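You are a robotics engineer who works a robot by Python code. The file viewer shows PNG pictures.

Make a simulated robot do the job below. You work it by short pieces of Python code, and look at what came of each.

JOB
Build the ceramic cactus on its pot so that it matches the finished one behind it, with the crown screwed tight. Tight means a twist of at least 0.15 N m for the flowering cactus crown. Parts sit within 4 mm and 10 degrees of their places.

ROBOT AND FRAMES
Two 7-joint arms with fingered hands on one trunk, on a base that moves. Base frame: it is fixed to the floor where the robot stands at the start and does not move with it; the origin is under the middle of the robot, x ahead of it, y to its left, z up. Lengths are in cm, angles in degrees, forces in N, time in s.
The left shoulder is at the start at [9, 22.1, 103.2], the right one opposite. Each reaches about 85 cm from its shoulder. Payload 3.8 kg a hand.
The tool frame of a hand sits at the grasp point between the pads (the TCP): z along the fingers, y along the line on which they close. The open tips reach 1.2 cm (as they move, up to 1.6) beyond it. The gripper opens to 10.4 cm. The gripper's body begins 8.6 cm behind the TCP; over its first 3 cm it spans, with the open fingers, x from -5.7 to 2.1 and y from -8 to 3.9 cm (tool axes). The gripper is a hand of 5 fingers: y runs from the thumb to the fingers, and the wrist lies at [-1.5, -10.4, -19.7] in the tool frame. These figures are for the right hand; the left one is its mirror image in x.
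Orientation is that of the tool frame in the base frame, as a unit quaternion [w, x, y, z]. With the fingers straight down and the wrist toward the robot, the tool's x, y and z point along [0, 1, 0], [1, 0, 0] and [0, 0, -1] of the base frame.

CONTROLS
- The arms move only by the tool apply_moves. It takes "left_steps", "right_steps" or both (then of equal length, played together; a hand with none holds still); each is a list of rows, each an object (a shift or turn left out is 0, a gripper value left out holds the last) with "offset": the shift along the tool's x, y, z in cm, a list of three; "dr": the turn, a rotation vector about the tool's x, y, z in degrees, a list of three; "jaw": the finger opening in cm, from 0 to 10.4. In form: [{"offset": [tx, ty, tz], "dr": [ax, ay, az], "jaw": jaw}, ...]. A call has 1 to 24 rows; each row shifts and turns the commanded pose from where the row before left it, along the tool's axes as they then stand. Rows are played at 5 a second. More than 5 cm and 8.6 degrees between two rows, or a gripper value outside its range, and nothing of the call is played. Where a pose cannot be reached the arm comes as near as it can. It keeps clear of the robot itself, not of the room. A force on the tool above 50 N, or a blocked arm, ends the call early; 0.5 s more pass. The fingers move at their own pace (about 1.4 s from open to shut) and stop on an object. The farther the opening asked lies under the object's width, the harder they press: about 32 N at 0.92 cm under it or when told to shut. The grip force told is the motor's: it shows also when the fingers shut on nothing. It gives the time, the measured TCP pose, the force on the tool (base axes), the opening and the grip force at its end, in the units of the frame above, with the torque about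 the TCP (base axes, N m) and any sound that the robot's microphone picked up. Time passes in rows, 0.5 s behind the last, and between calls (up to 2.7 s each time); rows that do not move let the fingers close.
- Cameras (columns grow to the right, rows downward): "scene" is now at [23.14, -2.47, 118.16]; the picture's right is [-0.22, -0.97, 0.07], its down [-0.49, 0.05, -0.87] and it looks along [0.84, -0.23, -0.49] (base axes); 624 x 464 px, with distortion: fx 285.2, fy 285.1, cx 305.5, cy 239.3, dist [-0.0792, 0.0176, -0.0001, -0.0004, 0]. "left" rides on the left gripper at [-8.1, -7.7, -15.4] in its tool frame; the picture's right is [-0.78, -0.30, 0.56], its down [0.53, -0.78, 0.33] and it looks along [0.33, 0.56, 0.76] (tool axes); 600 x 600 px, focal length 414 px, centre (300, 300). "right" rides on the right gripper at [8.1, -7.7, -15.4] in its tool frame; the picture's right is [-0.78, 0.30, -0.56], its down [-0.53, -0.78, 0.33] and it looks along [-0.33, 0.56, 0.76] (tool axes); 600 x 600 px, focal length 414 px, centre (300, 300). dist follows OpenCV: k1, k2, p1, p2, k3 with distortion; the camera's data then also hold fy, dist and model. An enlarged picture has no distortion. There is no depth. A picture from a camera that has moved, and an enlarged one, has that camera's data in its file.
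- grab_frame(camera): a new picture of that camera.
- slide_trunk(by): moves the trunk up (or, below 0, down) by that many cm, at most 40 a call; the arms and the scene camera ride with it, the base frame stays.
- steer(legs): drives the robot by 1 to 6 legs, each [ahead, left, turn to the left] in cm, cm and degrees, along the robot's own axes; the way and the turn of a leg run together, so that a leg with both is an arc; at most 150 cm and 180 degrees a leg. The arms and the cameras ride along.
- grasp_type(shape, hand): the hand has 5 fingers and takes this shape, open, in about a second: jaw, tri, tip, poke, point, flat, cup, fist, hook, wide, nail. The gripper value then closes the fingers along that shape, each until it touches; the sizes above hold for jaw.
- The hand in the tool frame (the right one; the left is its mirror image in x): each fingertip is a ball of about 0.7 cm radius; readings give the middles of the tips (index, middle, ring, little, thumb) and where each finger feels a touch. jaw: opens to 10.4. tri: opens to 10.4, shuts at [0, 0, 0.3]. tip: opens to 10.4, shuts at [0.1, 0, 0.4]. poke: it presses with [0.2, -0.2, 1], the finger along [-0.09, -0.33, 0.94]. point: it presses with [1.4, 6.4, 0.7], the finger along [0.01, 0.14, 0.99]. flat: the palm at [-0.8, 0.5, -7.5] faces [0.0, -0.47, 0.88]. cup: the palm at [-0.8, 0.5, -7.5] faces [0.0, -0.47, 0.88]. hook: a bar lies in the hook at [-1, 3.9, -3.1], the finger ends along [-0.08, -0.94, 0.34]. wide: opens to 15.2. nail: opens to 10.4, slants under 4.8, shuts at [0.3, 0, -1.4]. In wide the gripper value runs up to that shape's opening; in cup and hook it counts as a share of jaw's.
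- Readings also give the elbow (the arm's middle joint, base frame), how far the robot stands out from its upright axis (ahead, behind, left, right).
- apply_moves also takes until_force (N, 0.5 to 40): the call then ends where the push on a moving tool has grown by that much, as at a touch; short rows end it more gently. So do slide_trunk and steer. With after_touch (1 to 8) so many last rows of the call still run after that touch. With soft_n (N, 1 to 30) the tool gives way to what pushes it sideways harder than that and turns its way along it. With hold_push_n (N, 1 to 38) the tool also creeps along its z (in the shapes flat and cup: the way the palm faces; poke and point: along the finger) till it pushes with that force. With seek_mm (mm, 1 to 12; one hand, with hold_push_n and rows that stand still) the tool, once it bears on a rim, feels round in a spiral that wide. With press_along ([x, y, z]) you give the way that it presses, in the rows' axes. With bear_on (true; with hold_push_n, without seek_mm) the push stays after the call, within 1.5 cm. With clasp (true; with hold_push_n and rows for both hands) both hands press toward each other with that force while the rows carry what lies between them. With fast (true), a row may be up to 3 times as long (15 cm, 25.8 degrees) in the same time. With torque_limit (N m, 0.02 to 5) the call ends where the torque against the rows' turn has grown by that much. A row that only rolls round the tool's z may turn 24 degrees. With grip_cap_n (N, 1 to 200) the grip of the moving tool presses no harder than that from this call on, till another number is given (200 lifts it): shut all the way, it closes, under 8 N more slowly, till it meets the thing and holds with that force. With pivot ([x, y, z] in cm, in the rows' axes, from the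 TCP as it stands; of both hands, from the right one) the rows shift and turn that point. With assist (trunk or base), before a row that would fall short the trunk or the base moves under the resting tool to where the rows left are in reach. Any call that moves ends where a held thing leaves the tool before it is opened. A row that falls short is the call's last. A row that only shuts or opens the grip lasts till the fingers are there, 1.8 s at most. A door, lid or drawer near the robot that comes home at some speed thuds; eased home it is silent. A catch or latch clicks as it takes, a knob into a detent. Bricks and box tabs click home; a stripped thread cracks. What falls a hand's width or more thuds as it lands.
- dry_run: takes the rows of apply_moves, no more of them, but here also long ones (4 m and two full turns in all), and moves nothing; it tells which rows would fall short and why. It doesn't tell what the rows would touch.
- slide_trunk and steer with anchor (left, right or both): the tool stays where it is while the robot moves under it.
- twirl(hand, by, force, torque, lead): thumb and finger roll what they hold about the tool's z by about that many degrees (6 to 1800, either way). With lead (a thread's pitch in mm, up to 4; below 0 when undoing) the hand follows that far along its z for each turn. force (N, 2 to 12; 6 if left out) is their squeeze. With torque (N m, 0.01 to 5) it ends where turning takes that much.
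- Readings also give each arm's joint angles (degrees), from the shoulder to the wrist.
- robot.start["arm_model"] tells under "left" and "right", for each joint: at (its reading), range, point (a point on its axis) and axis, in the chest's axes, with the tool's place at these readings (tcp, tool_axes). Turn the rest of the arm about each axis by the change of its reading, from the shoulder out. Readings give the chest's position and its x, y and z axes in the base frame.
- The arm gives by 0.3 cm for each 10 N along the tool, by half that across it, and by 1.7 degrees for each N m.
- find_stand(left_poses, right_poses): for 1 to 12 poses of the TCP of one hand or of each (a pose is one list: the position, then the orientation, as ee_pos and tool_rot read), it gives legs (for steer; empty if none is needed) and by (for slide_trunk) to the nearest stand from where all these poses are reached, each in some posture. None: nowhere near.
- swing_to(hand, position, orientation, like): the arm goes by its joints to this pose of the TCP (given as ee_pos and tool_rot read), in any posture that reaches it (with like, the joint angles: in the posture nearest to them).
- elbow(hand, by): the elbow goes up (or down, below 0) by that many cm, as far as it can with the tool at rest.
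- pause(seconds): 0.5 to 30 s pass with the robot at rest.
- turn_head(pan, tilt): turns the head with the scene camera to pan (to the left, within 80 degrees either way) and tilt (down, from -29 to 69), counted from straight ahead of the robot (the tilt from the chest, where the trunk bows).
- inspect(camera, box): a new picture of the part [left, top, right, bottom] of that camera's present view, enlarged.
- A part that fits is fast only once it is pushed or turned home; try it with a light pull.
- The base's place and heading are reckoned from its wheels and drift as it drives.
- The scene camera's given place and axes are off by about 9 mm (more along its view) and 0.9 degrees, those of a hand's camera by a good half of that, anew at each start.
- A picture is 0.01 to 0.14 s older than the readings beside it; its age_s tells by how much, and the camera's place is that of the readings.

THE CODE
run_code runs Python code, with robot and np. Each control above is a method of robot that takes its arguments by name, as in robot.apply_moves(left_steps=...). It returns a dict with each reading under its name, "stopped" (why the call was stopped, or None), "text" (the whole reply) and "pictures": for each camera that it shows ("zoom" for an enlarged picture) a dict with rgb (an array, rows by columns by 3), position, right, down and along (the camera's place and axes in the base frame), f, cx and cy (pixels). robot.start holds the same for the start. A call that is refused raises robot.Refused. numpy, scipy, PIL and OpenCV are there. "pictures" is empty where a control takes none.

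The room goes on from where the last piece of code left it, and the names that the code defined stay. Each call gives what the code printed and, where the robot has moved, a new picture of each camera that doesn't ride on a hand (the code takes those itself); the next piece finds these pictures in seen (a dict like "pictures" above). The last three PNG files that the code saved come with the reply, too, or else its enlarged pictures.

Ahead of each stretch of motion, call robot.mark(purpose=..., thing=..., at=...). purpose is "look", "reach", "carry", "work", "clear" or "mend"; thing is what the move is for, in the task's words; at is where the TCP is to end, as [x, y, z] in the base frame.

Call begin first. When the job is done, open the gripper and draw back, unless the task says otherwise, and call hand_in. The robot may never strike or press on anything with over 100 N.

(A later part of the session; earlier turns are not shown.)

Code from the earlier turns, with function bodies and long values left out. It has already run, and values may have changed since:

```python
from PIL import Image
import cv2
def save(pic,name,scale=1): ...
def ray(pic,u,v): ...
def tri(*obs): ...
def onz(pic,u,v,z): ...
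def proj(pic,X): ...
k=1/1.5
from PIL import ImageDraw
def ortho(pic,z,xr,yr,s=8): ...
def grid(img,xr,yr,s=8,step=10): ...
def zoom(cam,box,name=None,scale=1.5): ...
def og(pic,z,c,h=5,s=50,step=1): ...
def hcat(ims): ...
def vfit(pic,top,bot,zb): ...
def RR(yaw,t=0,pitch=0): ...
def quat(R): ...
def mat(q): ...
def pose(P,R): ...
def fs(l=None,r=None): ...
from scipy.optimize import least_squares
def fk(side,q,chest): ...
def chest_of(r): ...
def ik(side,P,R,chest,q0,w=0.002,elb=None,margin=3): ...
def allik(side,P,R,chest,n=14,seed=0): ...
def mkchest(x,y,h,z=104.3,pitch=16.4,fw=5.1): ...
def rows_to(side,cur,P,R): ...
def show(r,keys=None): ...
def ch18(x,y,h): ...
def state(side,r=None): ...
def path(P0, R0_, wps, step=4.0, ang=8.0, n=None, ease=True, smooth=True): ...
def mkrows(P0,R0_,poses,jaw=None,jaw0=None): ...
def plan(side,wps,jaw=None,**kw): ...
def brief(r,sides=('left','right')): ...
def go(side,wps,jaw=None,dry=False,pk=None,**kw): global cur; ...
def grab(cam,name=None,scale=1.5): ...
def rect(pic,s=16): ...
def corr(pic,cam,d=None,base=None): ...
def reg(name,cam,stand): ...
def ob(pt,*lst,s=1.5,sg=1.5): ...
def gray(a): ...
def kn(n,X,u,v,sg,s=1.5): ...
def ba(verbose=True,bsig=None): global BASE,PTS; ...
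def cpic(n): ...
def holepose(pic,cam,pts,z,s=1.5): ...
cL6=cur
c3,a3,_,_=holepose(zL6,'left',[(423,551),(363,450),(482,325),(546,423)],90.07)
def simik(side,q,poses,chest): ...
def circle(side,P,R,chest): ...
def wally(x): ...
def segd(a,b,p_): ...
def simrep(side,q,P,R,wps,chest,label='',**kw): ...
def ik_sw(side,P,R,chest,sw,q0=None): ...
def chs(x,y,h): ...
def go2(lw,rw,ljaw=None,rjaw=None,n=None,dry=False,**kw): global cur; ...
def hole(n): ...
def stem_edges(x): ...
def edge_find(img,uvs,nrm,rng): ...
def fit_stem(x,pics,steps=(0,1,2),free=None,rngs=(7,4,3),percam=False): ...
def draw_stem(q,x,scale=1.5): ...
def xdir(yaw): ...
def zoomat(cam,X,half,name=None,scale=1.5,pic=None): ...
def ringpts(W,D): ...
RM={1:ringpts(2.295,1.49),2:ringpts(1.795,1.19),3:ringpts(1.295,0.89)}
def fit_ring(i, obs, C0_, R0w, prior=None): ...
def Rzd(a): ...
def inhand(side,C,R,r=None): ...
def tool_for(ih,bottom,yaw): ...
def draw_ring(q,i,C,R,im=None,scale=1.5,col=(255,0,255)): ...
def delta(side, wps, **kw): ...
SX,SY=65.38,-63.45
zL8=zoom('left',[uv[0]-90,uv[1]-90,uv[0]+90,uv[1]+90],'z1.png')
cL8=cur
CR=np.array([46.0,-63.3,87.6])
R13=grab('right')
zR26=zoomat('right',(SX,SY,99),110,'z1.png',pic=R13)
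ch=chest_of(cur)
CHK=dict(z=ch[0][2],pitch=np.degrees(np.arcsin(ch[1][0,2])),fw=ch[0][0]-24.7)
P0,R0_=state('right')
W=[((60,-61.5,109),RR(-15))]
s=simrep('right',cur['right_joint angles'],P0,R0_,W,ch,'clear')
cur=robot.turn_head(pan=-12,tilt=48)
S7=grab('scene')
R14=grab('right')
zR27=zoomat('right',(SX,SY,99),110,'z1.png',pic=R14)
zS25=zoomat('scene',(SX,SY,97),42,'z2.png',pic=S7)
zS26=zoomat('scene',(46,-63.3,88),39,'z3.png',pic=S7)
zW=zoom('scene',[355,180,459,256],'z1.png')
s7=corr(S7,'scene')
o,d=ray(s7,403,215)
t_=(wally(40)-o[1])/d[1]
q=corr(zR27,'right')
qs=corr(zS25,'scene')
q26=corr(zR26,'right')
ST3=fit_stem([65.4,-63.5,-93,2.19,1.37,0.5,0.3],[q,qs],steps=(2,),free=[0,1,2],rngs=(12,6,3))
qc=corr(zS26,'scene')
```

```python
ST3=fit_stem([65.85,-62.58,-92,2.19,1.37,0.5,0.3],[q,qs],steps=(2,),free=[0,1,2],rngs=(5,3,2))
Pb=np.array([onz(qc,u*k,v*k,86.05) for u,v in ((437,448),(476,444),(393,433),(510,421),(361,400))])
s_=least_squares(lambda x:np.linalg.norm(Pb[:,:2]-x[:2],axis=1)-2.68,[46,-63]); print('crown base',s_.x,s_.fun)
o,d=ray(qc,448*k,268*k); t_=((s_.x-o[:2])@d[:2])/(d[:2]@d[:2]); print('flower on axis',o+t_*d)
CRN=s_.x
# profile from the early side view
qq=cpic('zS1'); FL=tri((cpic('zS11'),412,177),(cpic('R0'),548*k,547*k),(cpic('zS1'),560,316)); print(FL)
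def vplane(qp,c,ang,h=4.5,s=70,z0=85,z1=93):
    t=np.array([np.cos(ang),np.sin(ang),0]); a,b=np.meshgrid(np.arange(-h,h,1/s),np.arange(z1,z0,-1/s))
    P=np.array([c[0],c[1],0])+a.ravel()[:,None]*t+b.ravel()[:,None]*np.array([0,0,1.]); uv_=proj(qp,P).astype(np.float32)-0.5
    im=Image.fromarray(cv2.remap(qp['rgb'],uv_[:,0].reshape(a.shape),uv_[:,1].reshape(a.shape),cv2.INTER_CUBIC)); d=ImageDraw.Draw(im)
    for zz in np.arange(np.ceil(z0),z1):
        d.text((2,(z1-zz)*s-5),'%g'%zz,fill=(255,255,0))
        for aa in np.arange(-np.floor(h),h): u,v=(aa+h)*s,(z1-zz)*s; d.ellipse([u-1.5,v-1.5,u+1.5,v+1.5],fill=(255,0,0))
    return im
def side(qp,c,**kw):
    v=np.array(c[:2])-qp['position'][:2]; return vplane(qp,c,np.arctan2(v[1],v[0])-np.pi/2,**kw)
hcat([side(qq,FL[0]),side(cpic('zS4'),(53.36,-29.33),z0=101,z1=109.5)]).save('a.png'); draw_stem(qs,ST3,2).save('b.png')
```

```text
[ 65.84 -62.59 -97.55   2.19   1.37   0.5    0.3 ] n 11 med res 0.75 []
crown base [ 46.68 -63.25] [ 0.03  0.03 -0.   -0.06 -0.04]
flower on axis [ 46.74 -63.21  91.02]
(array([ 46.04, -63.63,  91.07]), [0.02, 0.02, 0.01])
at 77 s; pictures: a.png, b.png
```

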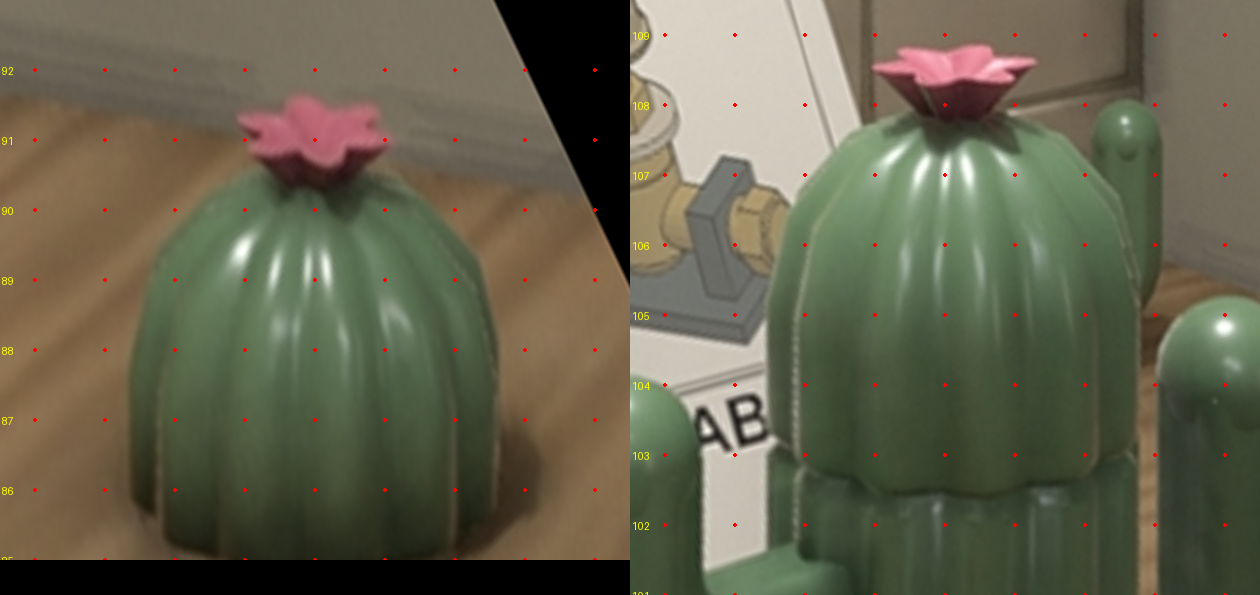

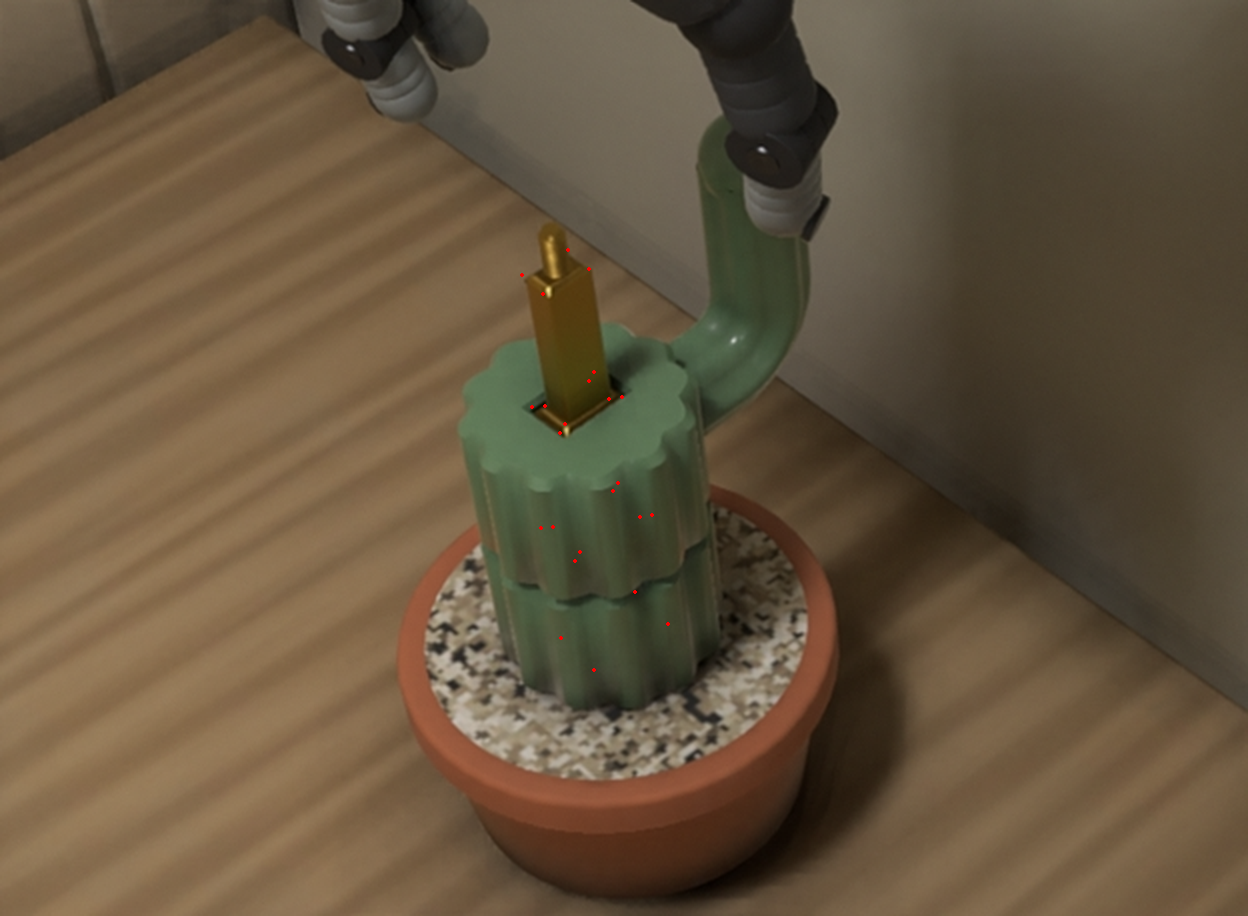

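```python
SX,SY,SYAW=65.82,-62.55,-92.2; ST3=np.array([SX,SY,SYAW,2.19,1.37,0.5,0.3])
P8,R8_=state('left',cL8); ih=inhand('left',c3,Rzd(a3),cL6)
o8=[('oB',426,555),('oC',367,457),('oD',478,326),('oA',542,423),('iB',437,535),('iC',393,460),('iD',486,349),('iA',535,423)]
q8=corr(zL8,'left'); C3,Rr3=fit_ring(3,[(q8,o8)],P8+R8_@ih[0],R8_@ih[1])
pr={n:proj(q8,C3+Rr3@RM[3][n])[0]*1.5 for n in RM[3] if n[0]=='n'}
def assign(pr,pts):
    out=[]
    for p_ in pts:
        n=min(pr,key=lambda n:np.linalg.norm(pr[n]-p_)); out.append((n,*p_))
    return out
o8+=assign(pr,[(485,174),(386,215),(311,309),(263,440),(267,575),(531,697),(624,592),(582,202),(414,731)]); print(o8[8:])
C3,Rr3=fit_ring(3,[(q8,o8)],C3,Rr3); IH3=inhand('left',C3,Rr3,cL8); print(IH3)
Pt,Rt=tool_for(IH3,(SX,SY,105.9),SYAW+180); print(Pt,Rt[:,2],np.degrees(np.arctan2(Rt[1,1],Rt[0,1])))
LW=[((64.5,-52,117),RR(-45)),(Pt+[0,0,3],Rt),(Pt,Rt)]; RW=[((55,-63.3,107),RR(0)),((46.7,-63.25,99),RR(-10)),((46.7,-63.25,95),RR(-10))]
ch=chest_of(cur); simrep('left',cur['left_joint angles'],*state('left'),LW,ch,'L'); simrep('right',cur['right_joint angles'],*state('right'),RW,ch,'R')
go2(LW,RW,dry=True)
```

```text
ring top [ 65.46   1.16 116.7 ] bottom [ 65.28   1.01 112.75] yaw 61.4 tilt [2.59 2.22] rms 0.65
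[('n7', 485, 174), ('n8', 386, 215), ('n9', 311, 309), ('n10', 263, 440), ('n11', 267, 575), ('n2', 531, 697), ('n3', 624, 592), ('n6', 582, 202), ('n1', 414, 731)]
ring top [ 65.47   1.17 116.69] bottom [ 65.23   1.01 112.74] yaw 61.1 tilt [3.43 2.3 ] rms 1.17
(array([ 0.38, -0.16, -0.85]), array([[ 0.96, -0.28,  0.07],
       [-0.28, -0.96,  0.02],
       [ 0.06, -0.03, -1.  ]]))
[ 65.88 -62.91 108.99] [ 0.04  0.06 -1.  ] -18.602786323009166
L n 10 maxerr 0.00 q [ 63.   1. -61.  64.  16. -90.  67.] elb [ 54. -27. 124.] elbow-wall 49.6 wrist-wall 17.1 forearm-stem 26.3 arm-model 16.2 minElbZ 123 j6min -95
R n 8 maxerr 0.00 q [  7.  27. -23. 108.  27. -65.   1.] elb [  4. -56. 110.] elbow-wall 14.4 wrist-wall 11.1 forearm-stem 26.1 arm-model 38.3 minElbZ 110 j6min -80
10 every row is in reach
left fingertips at the last pose, as now bent (base frame): [[68.2, -64.6, 108.6], [68.9, -63.1, 108.7], [66.0, -60.8, 115.7], [66.4, -59.7, 116.2], [63.0, -62.0, 108.6]]
right fingertips at the last pose, as now bent (base frame): [[51.0, -63.1, 94.7], [50.7, -64.9, 94.7], [45.4, -65.6, 100.7], [45.1, -66.7, 101.3], [42.1, -62.5, 94.8]]
at 77 s; pictures: scene
```

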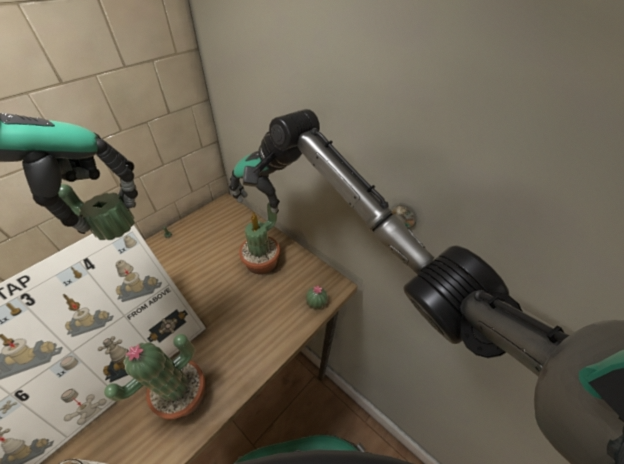

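```python
robot.mark(purpose='carry',thing='short-arm cactus ring (right hand goes ahead to the crown)',at=tool_for(IH3,(SX,SY,99.25),SYAW+180)[0].tolist())
go2(LW,RW,n=14)
L9=grab('left','l.png'); cL9=cur
zL9=zoomat('left',(SX,SY,109),95,'z1.png',pic=L9)
zL10=zoomat('left',(SX,SY,100.5),55,'z3.png',pic=L9)
zS27=zoomat('scene',(SX,SY,104),39,'z2.png')
```

```text
t 78.2 stopped: stopped in row 6 (right hand): the arm was blocked; the commanded pose is now the measured one base [19.65, -25.6, -37.9] out [59.1, 37.5, 47.4, 37.5]
  left [63.46, -45.84, 120.22] yaw -60.5 z [-0.01 -0.   -1.  ] F [-0.6, 0.1, -2.1] T [-0.01, 0.01, 0.01] w 4.04 g 20.0 elb [60.73, -7.26, 124.11] q [53.6, 40.5, -41.9, 116.6, 52.0, -89.5, 31.6]
  right [57.16, -63.2, 106.9] yaw 2.4 z [ 0.01 -0.03 -1.  ] F [0.6, 0.7, 0.4] T [0.01, 0.01, -0.01] w 7.45 g 0.1 elb [15.88, -61.27, 114.63] q [34.3, 19.2, -30.0, 96.2, 37.5, -78.3, -6.3]
  | left_touch: [[-0.81, 2.42, 0.44], [0.76, 2.49, 0.45], -, -, [0.0, -2.62, 0.28]]
  | left joints allow a turn about the tool's z of: [190.0, -160.0]
  | right joints allow a turn about the tool's z of: [110.0, -100.0]
  | the right forearm leant on something, up to 35 N
  | stops so far: 1
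  | stopped in row 6 (right hand): the arm was blocked; the commanded pose is now the measured one
at 78 s; pictures: scene, z1.png, z3.png, z2.png
```

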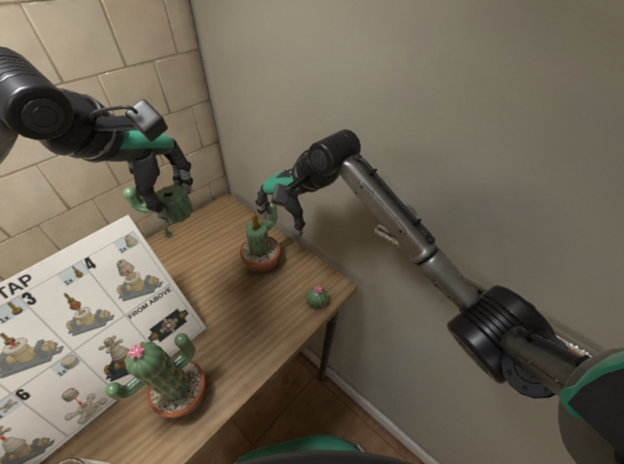

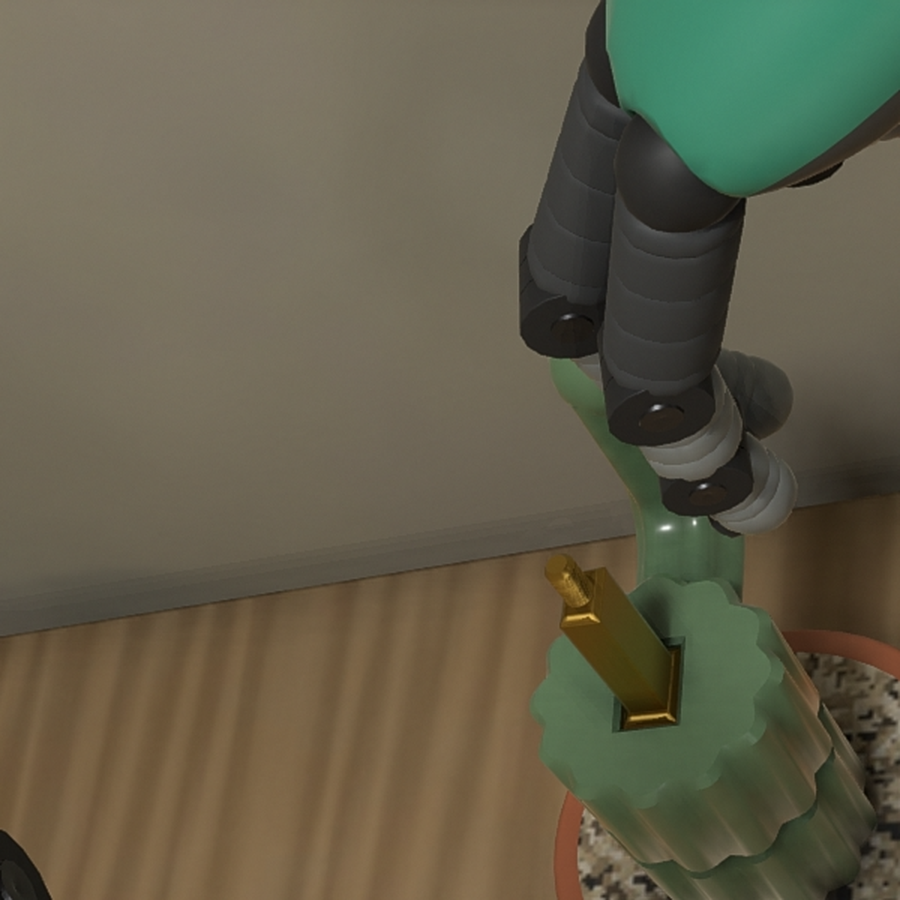

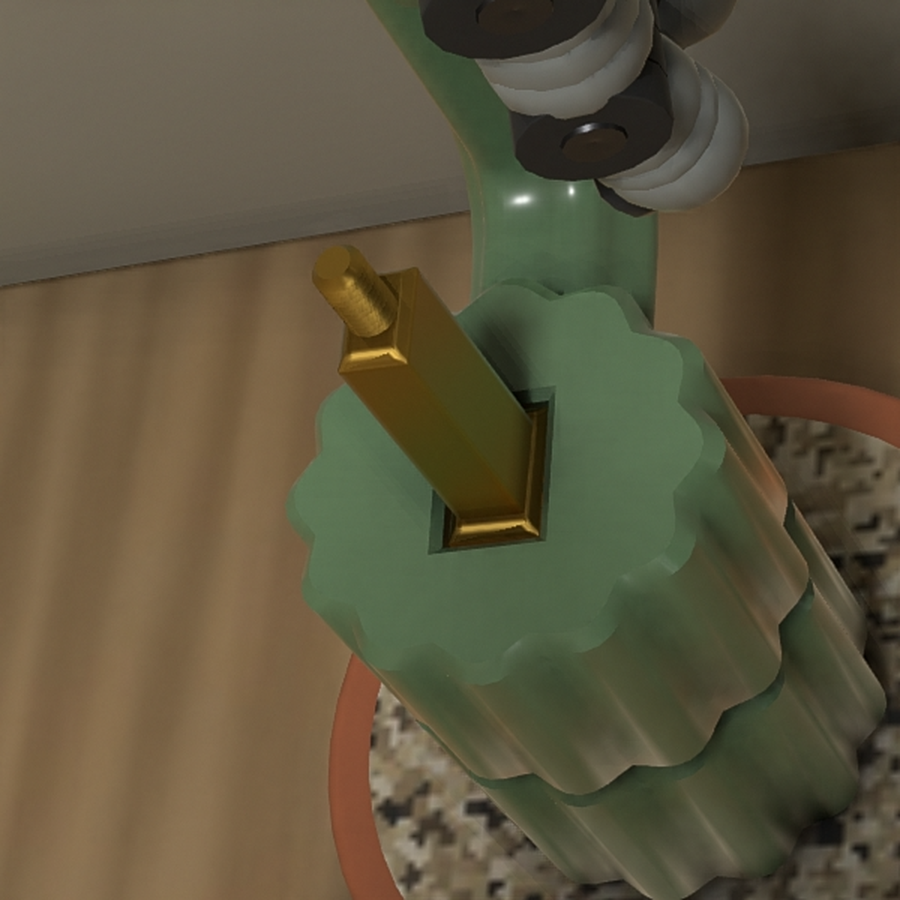

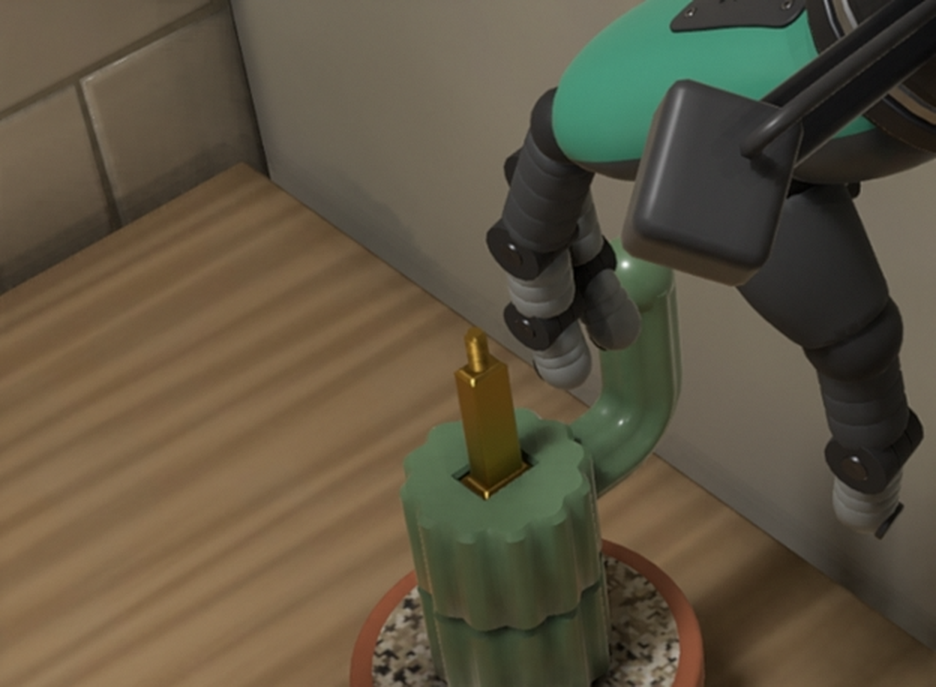

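```python
S8=seen['scene']
zW1=zoom('scene',[340,190,444,266],'z1.png')
zW2=zoom('scene',[470,280,624,400],'z2.png')
save(L9,'l.png',1.5)
P_,R_,pts=fk('right',cur['right_joint angles'],chest_of(cur)); print(pts)
```

```text
[[ 11.29 -37.84 136.25]
 [  7.05 -43.29 136.25]
 [  8.95 -48.43 129.43]
 [ 16.13 -60.79 114.52]
 [ 26.51 -63.17 116.87]
 [ 46.58 -64.48 126.53]
 [ 49.91 -64.47 122.17]]
at 78 s; pictures: z1.png, z2.png, l.png
```

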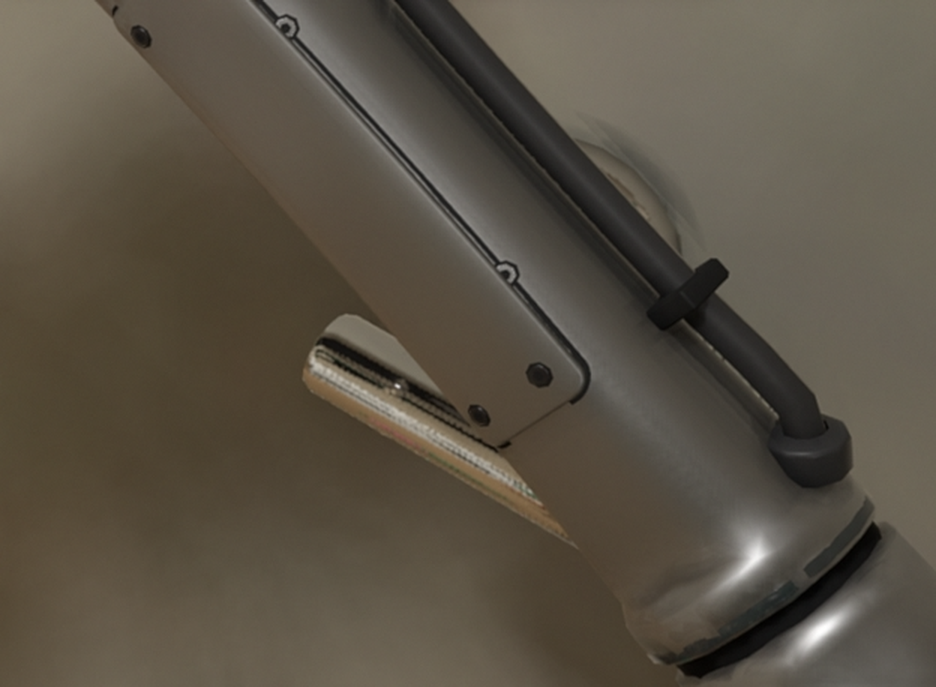

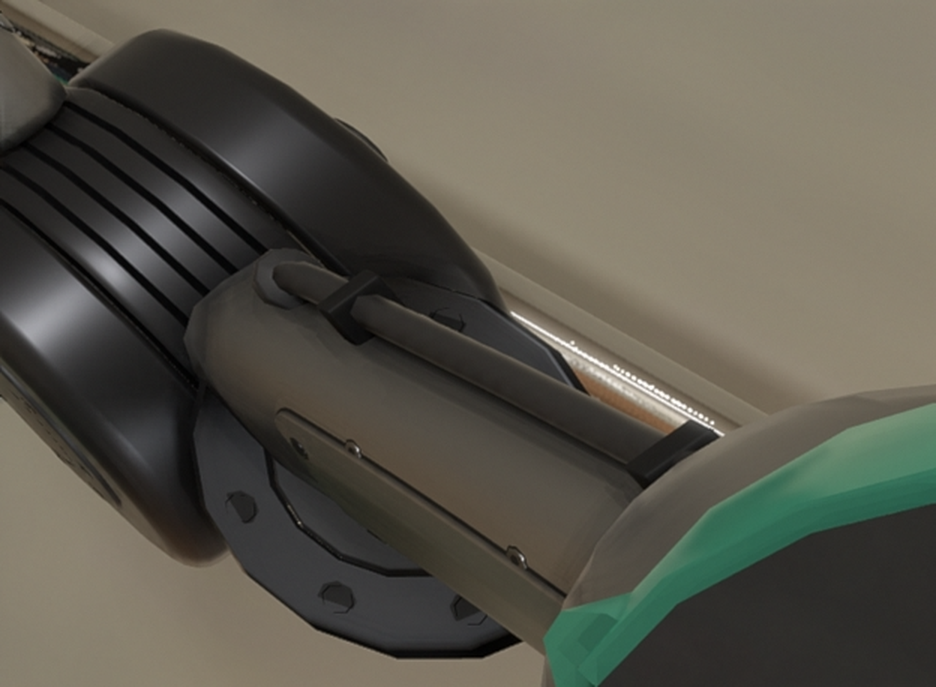

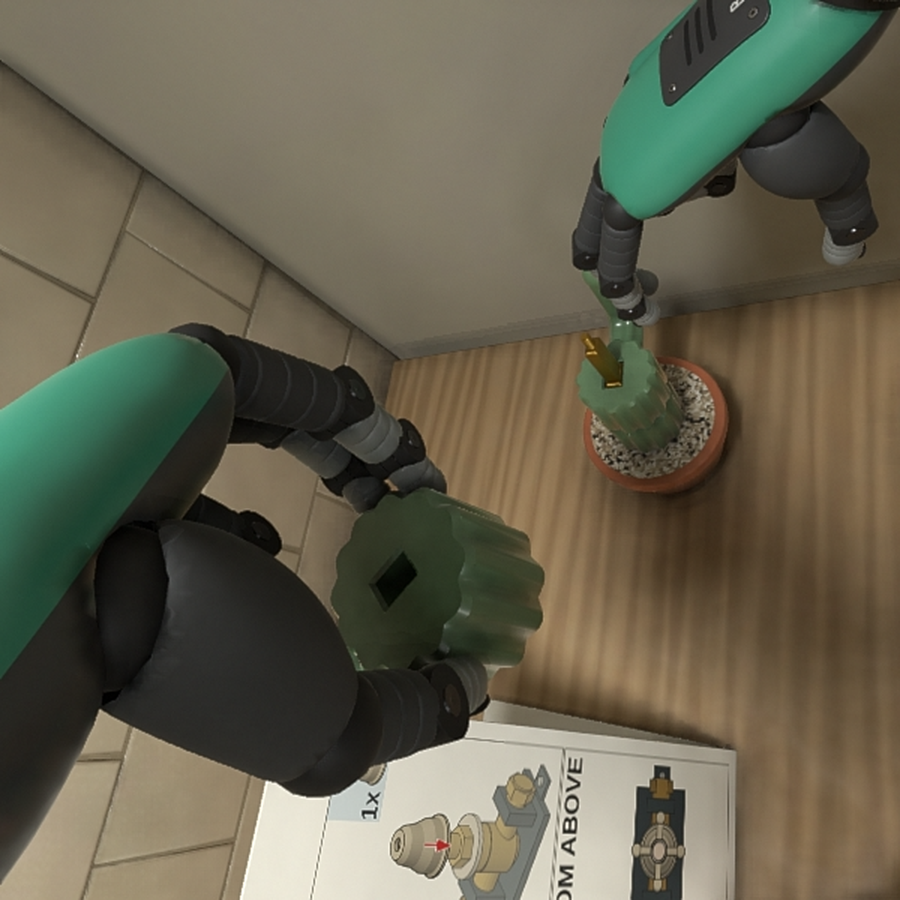

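```python
w0,w1,w2=corr(zW,'scene'),corr(zW1,'scene'),corr(zW2,'scene')
def onwall(pic,u,v,off=0):
    o,d=ray(pic,u,v); t_=50
    for _ in range(6): X=o+t_*d; t_=(wally(X[0])+0.3+off-o[1])/d[1]
    return o+t_*d
M_=onwall(w0,432*k,328*k); print('mount',M_)
for zz in (M_[2]-1,M_[2],M_[2]+1):
    print(zz,onz(w1,327*k,350*k,zz),onz(w1,500*k,455*k,zz),onz(w2,650*k,390*k,zz))
o,d1=ray(w1,352*k,315*k); _,d2=ray(w1,306*k,386*k); E=onz(w1,327*k,350*k,M_[2]); print('dia',np.linalg.norm(d1-d2)*np.linalg.norm(E-o))
```

```text
mount [ 36.72 -75.2  112.47]
111.46975180833056 [ 39.24 -69.76 111.47] [ 35.07 -69.47 111.47] [  5.25 -68.36 111.47]
112.46975180833056 [ 38.89 -68.76 112.47] [ 34.83 -68.48 112.47] [  5.81 -67.41 112.47]
113.46975180833056 [ 38.53 -67.77 113.47] [ 34.58 -67.5  113.47] [  6.37 -66.45 113.47]
dia 1.696426483689886
at 78 s; pictures: none, as the robot has not moved
```

```python
RA,RB=np.array([39.2,-68.7,112.5]),np.array([-25,-66.2,112.5])
def raild(pts):
    f=min(segd(RA,RB,pts[3]+t*(pts[5]-pts[3])) for t in np.linspace(0.2,1,12))
    return segd(RA,RB,pts[3]),f
def simrail(q,P,R,wps,chest,label='',**kw):
    ps=path(P,R,wps,**kw); o=simik('right',q,ps,chest)
    print(label,'err %.2f'%max(a[1] for a in o),'q',o[-1][0].round(0),'elb',o[-1][2][3].round(0)); print('    elbow-rail',np.array([raild(a[2])[0] for a in o]).round(1)); print('    forearm-rail',np.array([raild(a[2])[1] for a in o]).round(1))
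    return o[-1][0],np.array(wps[-1][0],float),wps[-1][1]
ch=chest_of(cur); P0,R0_=state('right'); print('now',raild(pts))
RW=[((55,-62,107),RR(-35)),((46.7,-63.25,99),RR(-60)),((46.7,-63.25,95),RR(-60))]
s=simrail(cur['right_joint angles'],P0,R0_,RW,ch,'direct')
for sw in (10,0,-10):
    q,e,p2=ik_sw('right',P0,R0_,ch,sw,q0=np.array(cur['right_joint angles'])); print('SW',sw,q.round(0),p2[3],raild(p2))
    s=simrail(q,P0,R0_,RW,ch,' toCrown')
    s=simrail(*s,[((46.7,-63.25,87.8),RR(-60))],ch,' pick')
    s=simrail(*s,[((48,-63,100),RR(-60)),((58,-62.5,109),RR(-40)),((65.8,-62.5,108),RR(15)),((65.8,-62.5,105),RR(15))],ch,' over')
    s=simrail(*s,[((65.8,-62.5,105),RR(-58))],ch,' turn')
```

```text
now (np.float64(7.287433374917078), np.float64(7.862223572383526))
direct err 0.00 q [  9.  17. -32. 108. -11. -85.  56.] elb [  8. -53. 109.]
    elbow-rail [ 7.5  8.1  8.8  9.6 10.5 11.4 12.5 13.8 14.6 14.8]
    forearm-rail [ 8.1  8.6  9.3 10.1 10.8 11.6 12.4 13.4 13.9 13.9]
SW 10 [ 28.   3. -15.  96.  24. -86. -20.] [ 19.21 -53.99 111.78] (np.float64(13.93568140734799), np.float64(11.322675892106572))
 toCrown err 0.00 q [ -0.  -1. -18. 108. -24. -79.  38.] elb [ 10. -44. 107.]
    elbow-rail [14.5 15.7 16.8 17.9 19.1 20.4 21.9 23.4 24.3 24.4]
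    forearm-rail [11.8 12.8 13.9 15.  15.9 16.4 16.2 15.4 14.3 14. ]
 pick err 0.00 q [ -2.  -0. -18.  98. -25. -68.  43.] elb [  9. -44. 107.]
    elbow-rail [24.5 24.5 24.5]
    forearm-rail [13.8 14.2 14.6]
 over err 0.00 q [ 44.  -5. -14.  65.  28. -78. -36.] elb [ 27. -54. 117.]
    elbow-rail [24.5 24.4 24.2 23.5 22.2 20.9 19.8 18.8 18.  17.1 16.3 15.6 15.  14.7 14.7 14.7]
    forearm-rail [14.1 14.  14.8 16.2 16.9 17.3 17.4 16.9 16.1 15.3 14.5 13.9 13.4 13.1 12.6 12. ]
 turn err 0.00 q [ 38. -18. -18.  69. -28. -83.  42.] elb [ 28. -47. 116.]
    elbow-rail [14.9 15.5 16.2 16.9 17.7 18.5 19.2 19.9 20.5 21.1 21.3]
    forearm-rail [12.2 12.7 13.4 14.1 15.  15.9 16.9 17.8 18.7 19.6 19.9]
SW 0 [ 26.  -4.  -9.  96.  17. -89. -26.] [ 20.87 -50.77 111.46] (np.float64(17.23285765851785), np.float64(12.47295394546797))
 toCrown err 0.00 q [ -2. -10. -12. 108. -29. -76.  30.] elb [ 12. -40. 108.]
    elbow-rail [17.9 19.2 20.4 21.7 22.9 24.3 25.9 27.4 28.2 28.3]
    forearm-rail [13.  14.  15.1 16.2 17.1 17.2 16.5 15.4 14.3 14. ]
 pick err 0.00 q [ -4.  -9. -11.  98. -30. -64.  36.] elb [ 11. -40. 107.]
    elbow-rail [28.3 28.2 28.1]
    forearm-rail [13.8 14.2 14.6]
 over err 0.00 q [ 43. -10.  -7.  65.  21. -80. -40.] elb [ 27. -52. 117.]
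    elbow-rail [28.2 28.2 28.1 27.5 26.1 24.7 23.5 22.3 21.3 20.4 19.4 18.4 17.6 16.9 16.6 16.6]
    forearm-rail [14.1 14.  14.8 16.2 17.4 18.2 18.6 18.3 17.5 16.6 15.7 15.  14.4 13.9 13.4 12.8]
 turn err 0.00 q [ 36. -22. -12.  69. -34. -81.  38.] elb [ 29. -45. 116.]
    elbow-rail [17.  17.7 18.5 19.4 20.2 21.  21.8 22.5 23.  23.5 23.4]
    forearm-rail [13.  13.6 14.4 15.2 16.1 17.1 18.1 19.  19.9 20.8 21. ]
SW -10 [ 26. -12.  -2.  96.  10. -90. -33.] [ 22.64 -47.61 111.77] (np.float64(20.44199358042079), np.float64(13.324007274287553))
 toCrown err 0.00 q [ -4. -19.  -7. 108. -34. -71.  23.] elb [ 14. -36. 109.]
    elbow-rail [21.2 22.6 24.  25.3 26.6 28.1 29.7 31.2 31.9 31.9]
    forearm-rail [13.8 14.9 15.9 17.  17.8 17.7 16.5 15.4 14.3 14. ]
 pick err 0.00 q [ -5. -17.  -5.  98. -34. -60.  29.] elb [ 13. -37. 108.]
    elbow-rail [31.8 31.5 31.3]
    forearm-rail [13.8 14.2 14.6]
 over err 0.00 q [ 42. -15.  -0.  65.  15. -81. -44.] elb [ 28. -51. 117.]
    elbow-rail [31.5 31.7 31.7 31.2 29.9 28.2 26.7 25.4 24.3 23.2 22.1 20.9 19.9 18.9 18.4 18.4]
    forearm-rail [14.1 14.  14.8 16.2 17.6 18.8 19.5 19.3 18.5 17.6 16.8 16.  15.4 14.8 14.2 13.6]
 turn err 0.00 q [ 36. -22. -12.  69. -34. -81.  38.] elb [ 29. -45. 116.]
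    elbow-rail [18.8 19.7 20.7 21.6 22.5 23.4 23.6 23.7 23.6 23.5 23.4]
    forearm-rail [13.9 14.5 15.3 16.1 17.1 18.1 18.9 19.6 20.3 20.8 21. ]
at 78 s; pictures: none, as the robot has not moved
```

```python
q=corr(zL10,'left'); print('tip by left cam',onz(q,333*k,264*k,104.55), tri((q,333*k,264*k),(corr(zS27,'scene'),476*k,331*k)))
robot.mark(purpose='mend',thing='right elbow off the wall rail',at=state('right')[0].tolist())
cur=robot.elbow(hand='right',by=-2.3); brief(cur,('right',))
ch=chest_of(cur); print(raild(fk('right',cur['right_joint angles'],ch)[2]))
P0,R0_=state('right')
s=simrail(cur['right_joint angles'],P0,R0_,RW,ch,'toCrown')
LW=[(Pt+[-0.3,2,4],Rt),(Pt,Rt)]
simrep('left',cur['left_joint angles'],*state('left'),LW,ch,'L')
go2(LW,RW,n=12,dry=True)
```

```text
tip by left cam [ 65.69 -62.77 104.55] (array([ 65.63, -62.64, 104.65]), [0.06, 0.06])
t 79.2 stopped: None base [19.66, -25.62, -37.9] out [59.2, 37.5, 47.3, 32.4]
  right [57.06, -63.19, 106.85] yaw 2.4 z [ 0.01 -0.03 -1.  ] F [-0.2, 0.3, 0.7] T [0.0, 0.0, 0.05] w 7.45 g 0.2 elb [17.79, -56.86, 112.3] q [29.6, 9.6, -20.4, 96.5, 29.2, -83.6, -14.2]
  | left_touch: [[-0.8, 2.36, 0.39], [0.82, 2.42, 0.37], -, -, [0.02, -2.56, 0.3]]
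  | the right forearm leant on something, up to 12 N
  | stops so far: 1
(np.float64(10.980065894354658), np.float64(9.901983783580707))
toCrown err 0.00 q [  3.   6. -23. 109. -20. -82.  45.] elb [  9. -48. 107.]
    elbow-rail [11.5 12.5 13.5 14.5 15.6 16.8 18.2 19.6 20.5 20.7]
    forearm-rail [10.4 11.3 12.3 13.3 14.3 15.1 15.5 15.4 14.4 14. ]
L n 8 maxerr 0.00 q [ 63.   1. -62.  65.  17. -91.  68.] elb [ 54. -27. 124.] elbow-wall 49.6 wrist-wall 17.1 forearm-stem 26.3 arm-model 16.2 minElbZ 123 j6min -97
12 every row is in reach
left fingertips at the last pose, as now bent (base frame): [[68.1, -64.5, 108.6], [68.8, -62.9, 108.7], [65.9, -60.6, 115.8], [66.2, -59.5, 116.2], [62.9, -61.8, 108.7]]
right fingertips at the last pose, as now bent (base frame): [[49.7, -66.7, 94.5], [48.2, -67.6, 94.5], [44.2, -63.9, 100.5], [43.2, -64.5, 101.1], [44.5, -59.4, 94.6]]
at 79 s; pictures: scene
```

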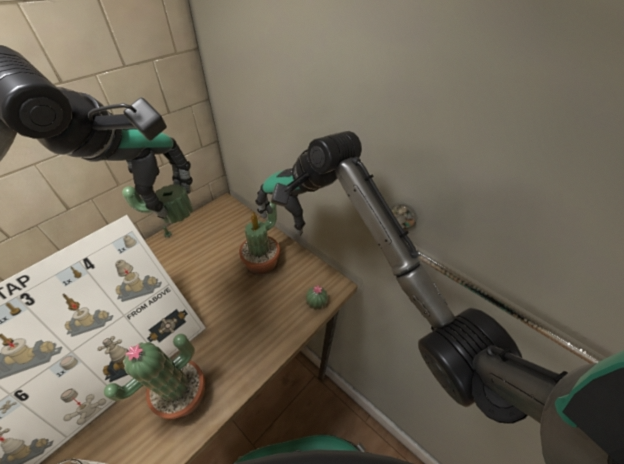

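```python
robot.mark(purpose='carry',thing='short-arm cactus ring (right hand goes ahead to the crown)',at=tool_for(IH3,(SX,SY,99.25),SYAW+180)[0].tolist())
Z={'offset':[0,0,0]}
a=[Z]*5+plan('left',LW,n=10); b=plan('right',RW,n=11)+[Z]*4
cur=robot.apply_moves(left_steps=a,right_steps=b); brief(cur)
L9=grab('left','l.png'); cL9=cur
zL9=zoomat('left',(SX,SY,108),105,'z1.png',pic=L9)
zL11=zoomat('left',(SX,SY,100),55,'z3.png',pic=L9)
zS27=zoomat('scene',(SX,SY,104),39,'z2.png')
```

```text
t 82.7 stopped: None base [19.66, -25.62, -37.9] out [65.2, 37.5, 34.9, 34.3]
  left [65.82, -62.72, 108.81] yaw -18.7 z [ 0.04  0.06 -1.  ] F [-0.5, -0.3, -1.9] T [-0.04, -0.01, -0.02] w 4.0 g 19.9 elb [54.13, -26.17, 123.96] q [62.2, 1.5, -61.2, 66.1, 15.2, -91.2, 67.6]
  right [46.88, -63.47, 95.06] yaw -60.0 z [-0.  0. -1.] F [-1.4, 0.1, -0.4] T [0.04, 0.01, 0.03] w 7.45 g 0.0 elb [8.47, -51.75, 108.26] q [6.8, 13.9, -29.0, 108.2, -13.6, -84.6, 52.0]
  | left_touch: [[-0.84, 2.33, 0.42], [0.77, 2.48, 0.41], -, -, [-0.01, -2.53, 0.25]]
  | left joints allow a turn about the tool's z of: [110.0, -40.0]
  | right joints allow a turn about the tool's z of: [70.0, -220.0]
  | stops so far: 1
at 83 s; pictures: scene, z1.png, z3.png, z2.png
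```

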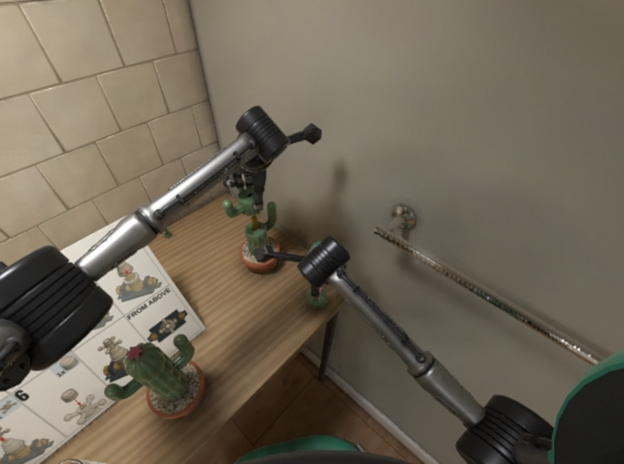

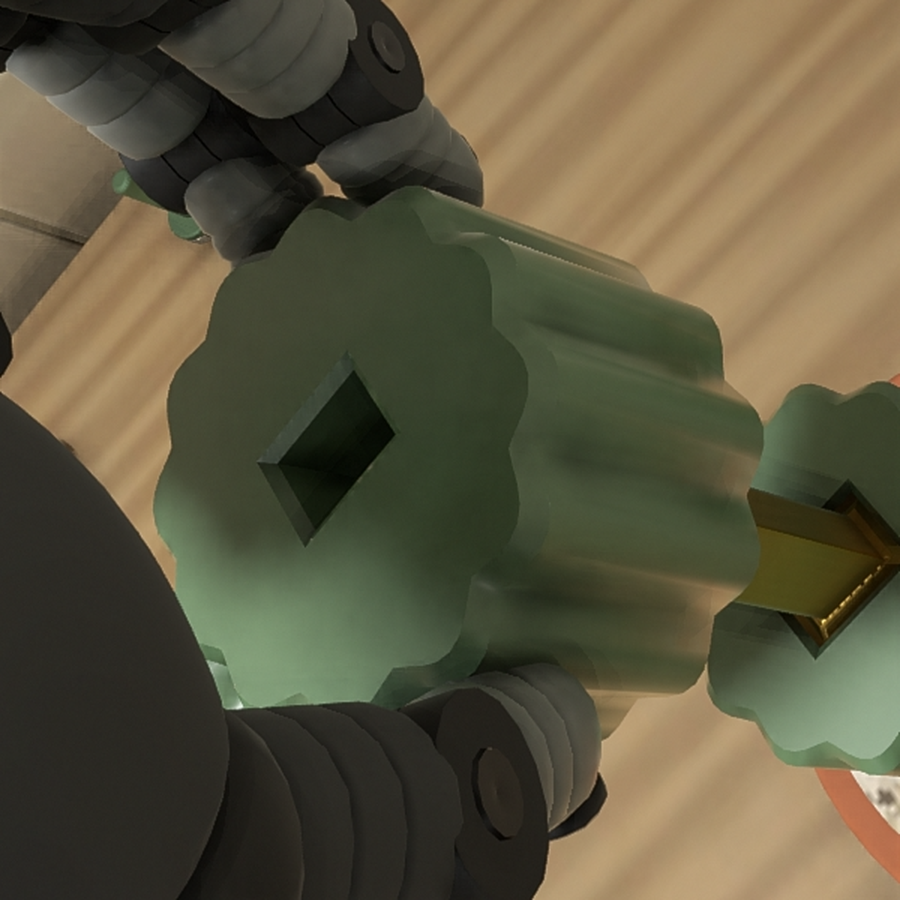

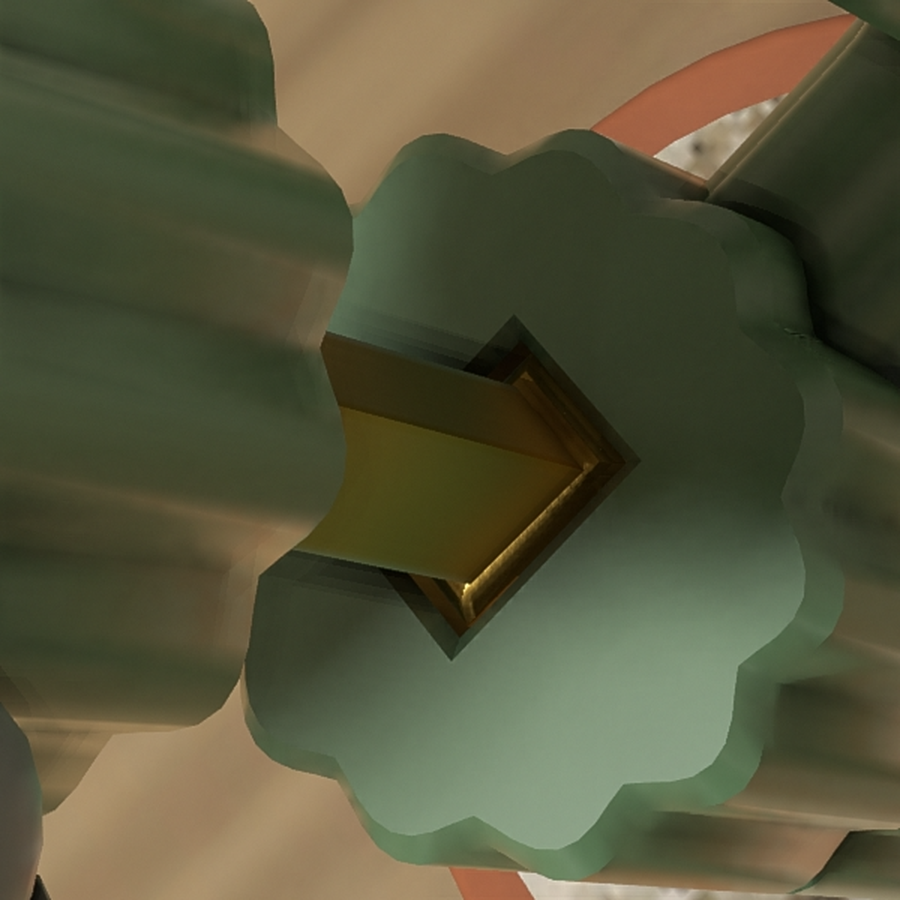

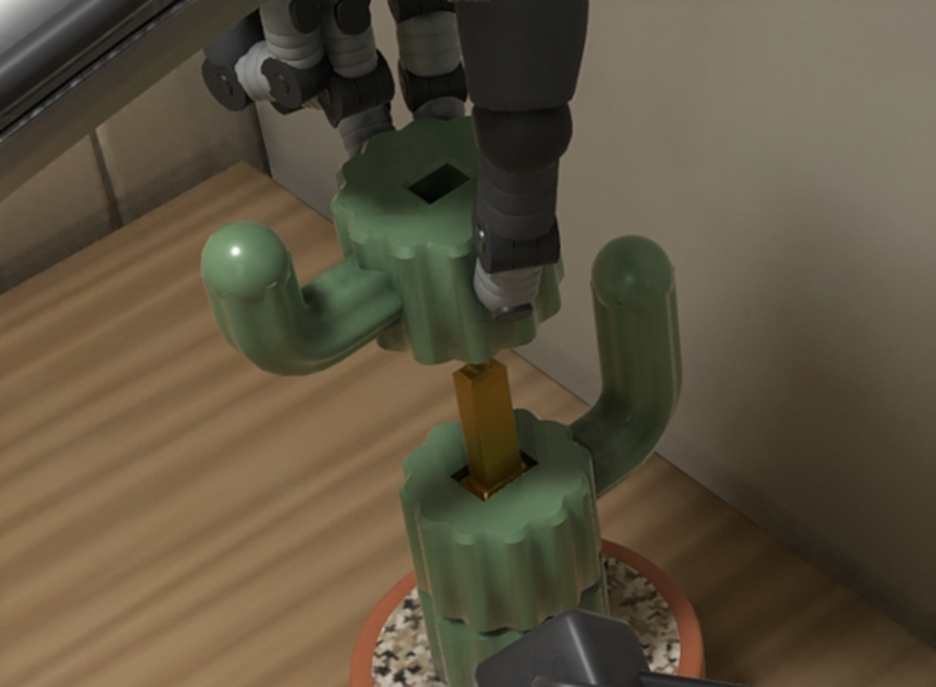

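```python
P0,R0_=state('left'); q=corr(zL9,'left'); q2=corr(zL11,'left'); qs=corr(zS27,'scene')
o9=[('oD',348,350),('oA',397,432),('oB',305,548),('oC',257,462),('iD',353,371),('iA',392,433),('iB',315,533),('iC',279,464),('n7',351,222),('n8',273,254),('n9',205,340),('n10',171,447),('n1',301,706),('n2',393,668),('n3',471,580),('n4',509,449),('n5',491,322),('n6',431,240)]
C3,Rr3=fit_ring(3,[(q,o9)],P0+R0_@IH3[0],R0_@IH3[1])
pr={n:proj(q,C3+Rr3@RM[3][n])[0]*1.5 for n in RM[3] if n[0]=='r'}; print({n:v.round(0).tolist() for n,v in pr.items()})
pr={n:proj(q2,np.array([SX,SY,99.25])+Rzd(SYAW)@RM[2][n])[0]*1.5 for n in RM[2] if n[0] in 'no'}
off=np.array([641,461])-min([v for n,v in pr.items() if n[0]=='o'],key=lambda v:np.linalg.norm(v-[641,461]))
o11=assign({n:v+off for n,v in pr.items()},[(514,314),(641,461),(451,661),(493,174),(782,497),(739,664),(622,785),(474,816),(336,757),(630,209),(736,322)]); print(off,o11)
C2s,Rr2s=fit_ring(2,[(q2,o11)],np.array([SX,SY,99.25]),Rzd(SYAW))
Pc=np.array([onz(q2,u*k,v*k,C2s[2]-0.02) for u,v in ((509,383),(581,469),(465,582))]); print('stem base',(Pc[0]+Pc[2])/2,np.linalg.norm(Pc[0]-Pc[1]),np.linalg.norm(Pc[2]-Pc[1]),np.degrees(np.arctan2(*(Pc[1]-Pc[2])[[1,0]])))
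im=draw_ring(qs,3,C3,Rr3,draw_stem(qs,ST3,2),2); draw_ring(qs,2,C2s,Rr2s,im,2,(0,255,255)).save('b.png'); draw_ring(q,3,C3,Rr3).save('a.png')
```

```text
ring top [ 65.74 -62.26 109.7 ] bottom [ 65.74 -62.49 105.75] yaw 87.5 tilt [-0.12  3.27] rms 1.43
{'r0': [423.0, 658.0], 'r1': [500.0, 733.0], 'r2': [602.0, 747.0], 'r3': [702.0, 686.0], 'r4': [766.0, 566.0], 'r5': [770.0, 426.0], 'r6': [718.0, 313.0], 'r7': [630.0, 258.0], 'r8': [534.0, 266.0], 'r9': [452.0, 329.0], 'r10': [400.0, 430.0], 'r11': [389.0, 548.0]}
[-13.33  21.69] [('oB', 514, 314), ('oC', 641, 461), ('oD', 451, 661), ('n1', 493, 174), ('n10', 782, 497), ('n9', 739, 664), ('n8', 622, 785), ('n7', 474, 816), ('n6', 336, 757), ('n0', 630, 209), ('n11', 736, 322)]
ring top [ 65.75 -62.39  99.36] bottom [ 65.71 -62.46  95.41] yaw -91.7 tilt [0.51 0.95] rms 1.28
stem base [ 65.75 -62.42  99.34] 0.8355616309177951 1.2111388177467102 -94.05030097249177
at 83 s; pictures: b.png, a.png
```

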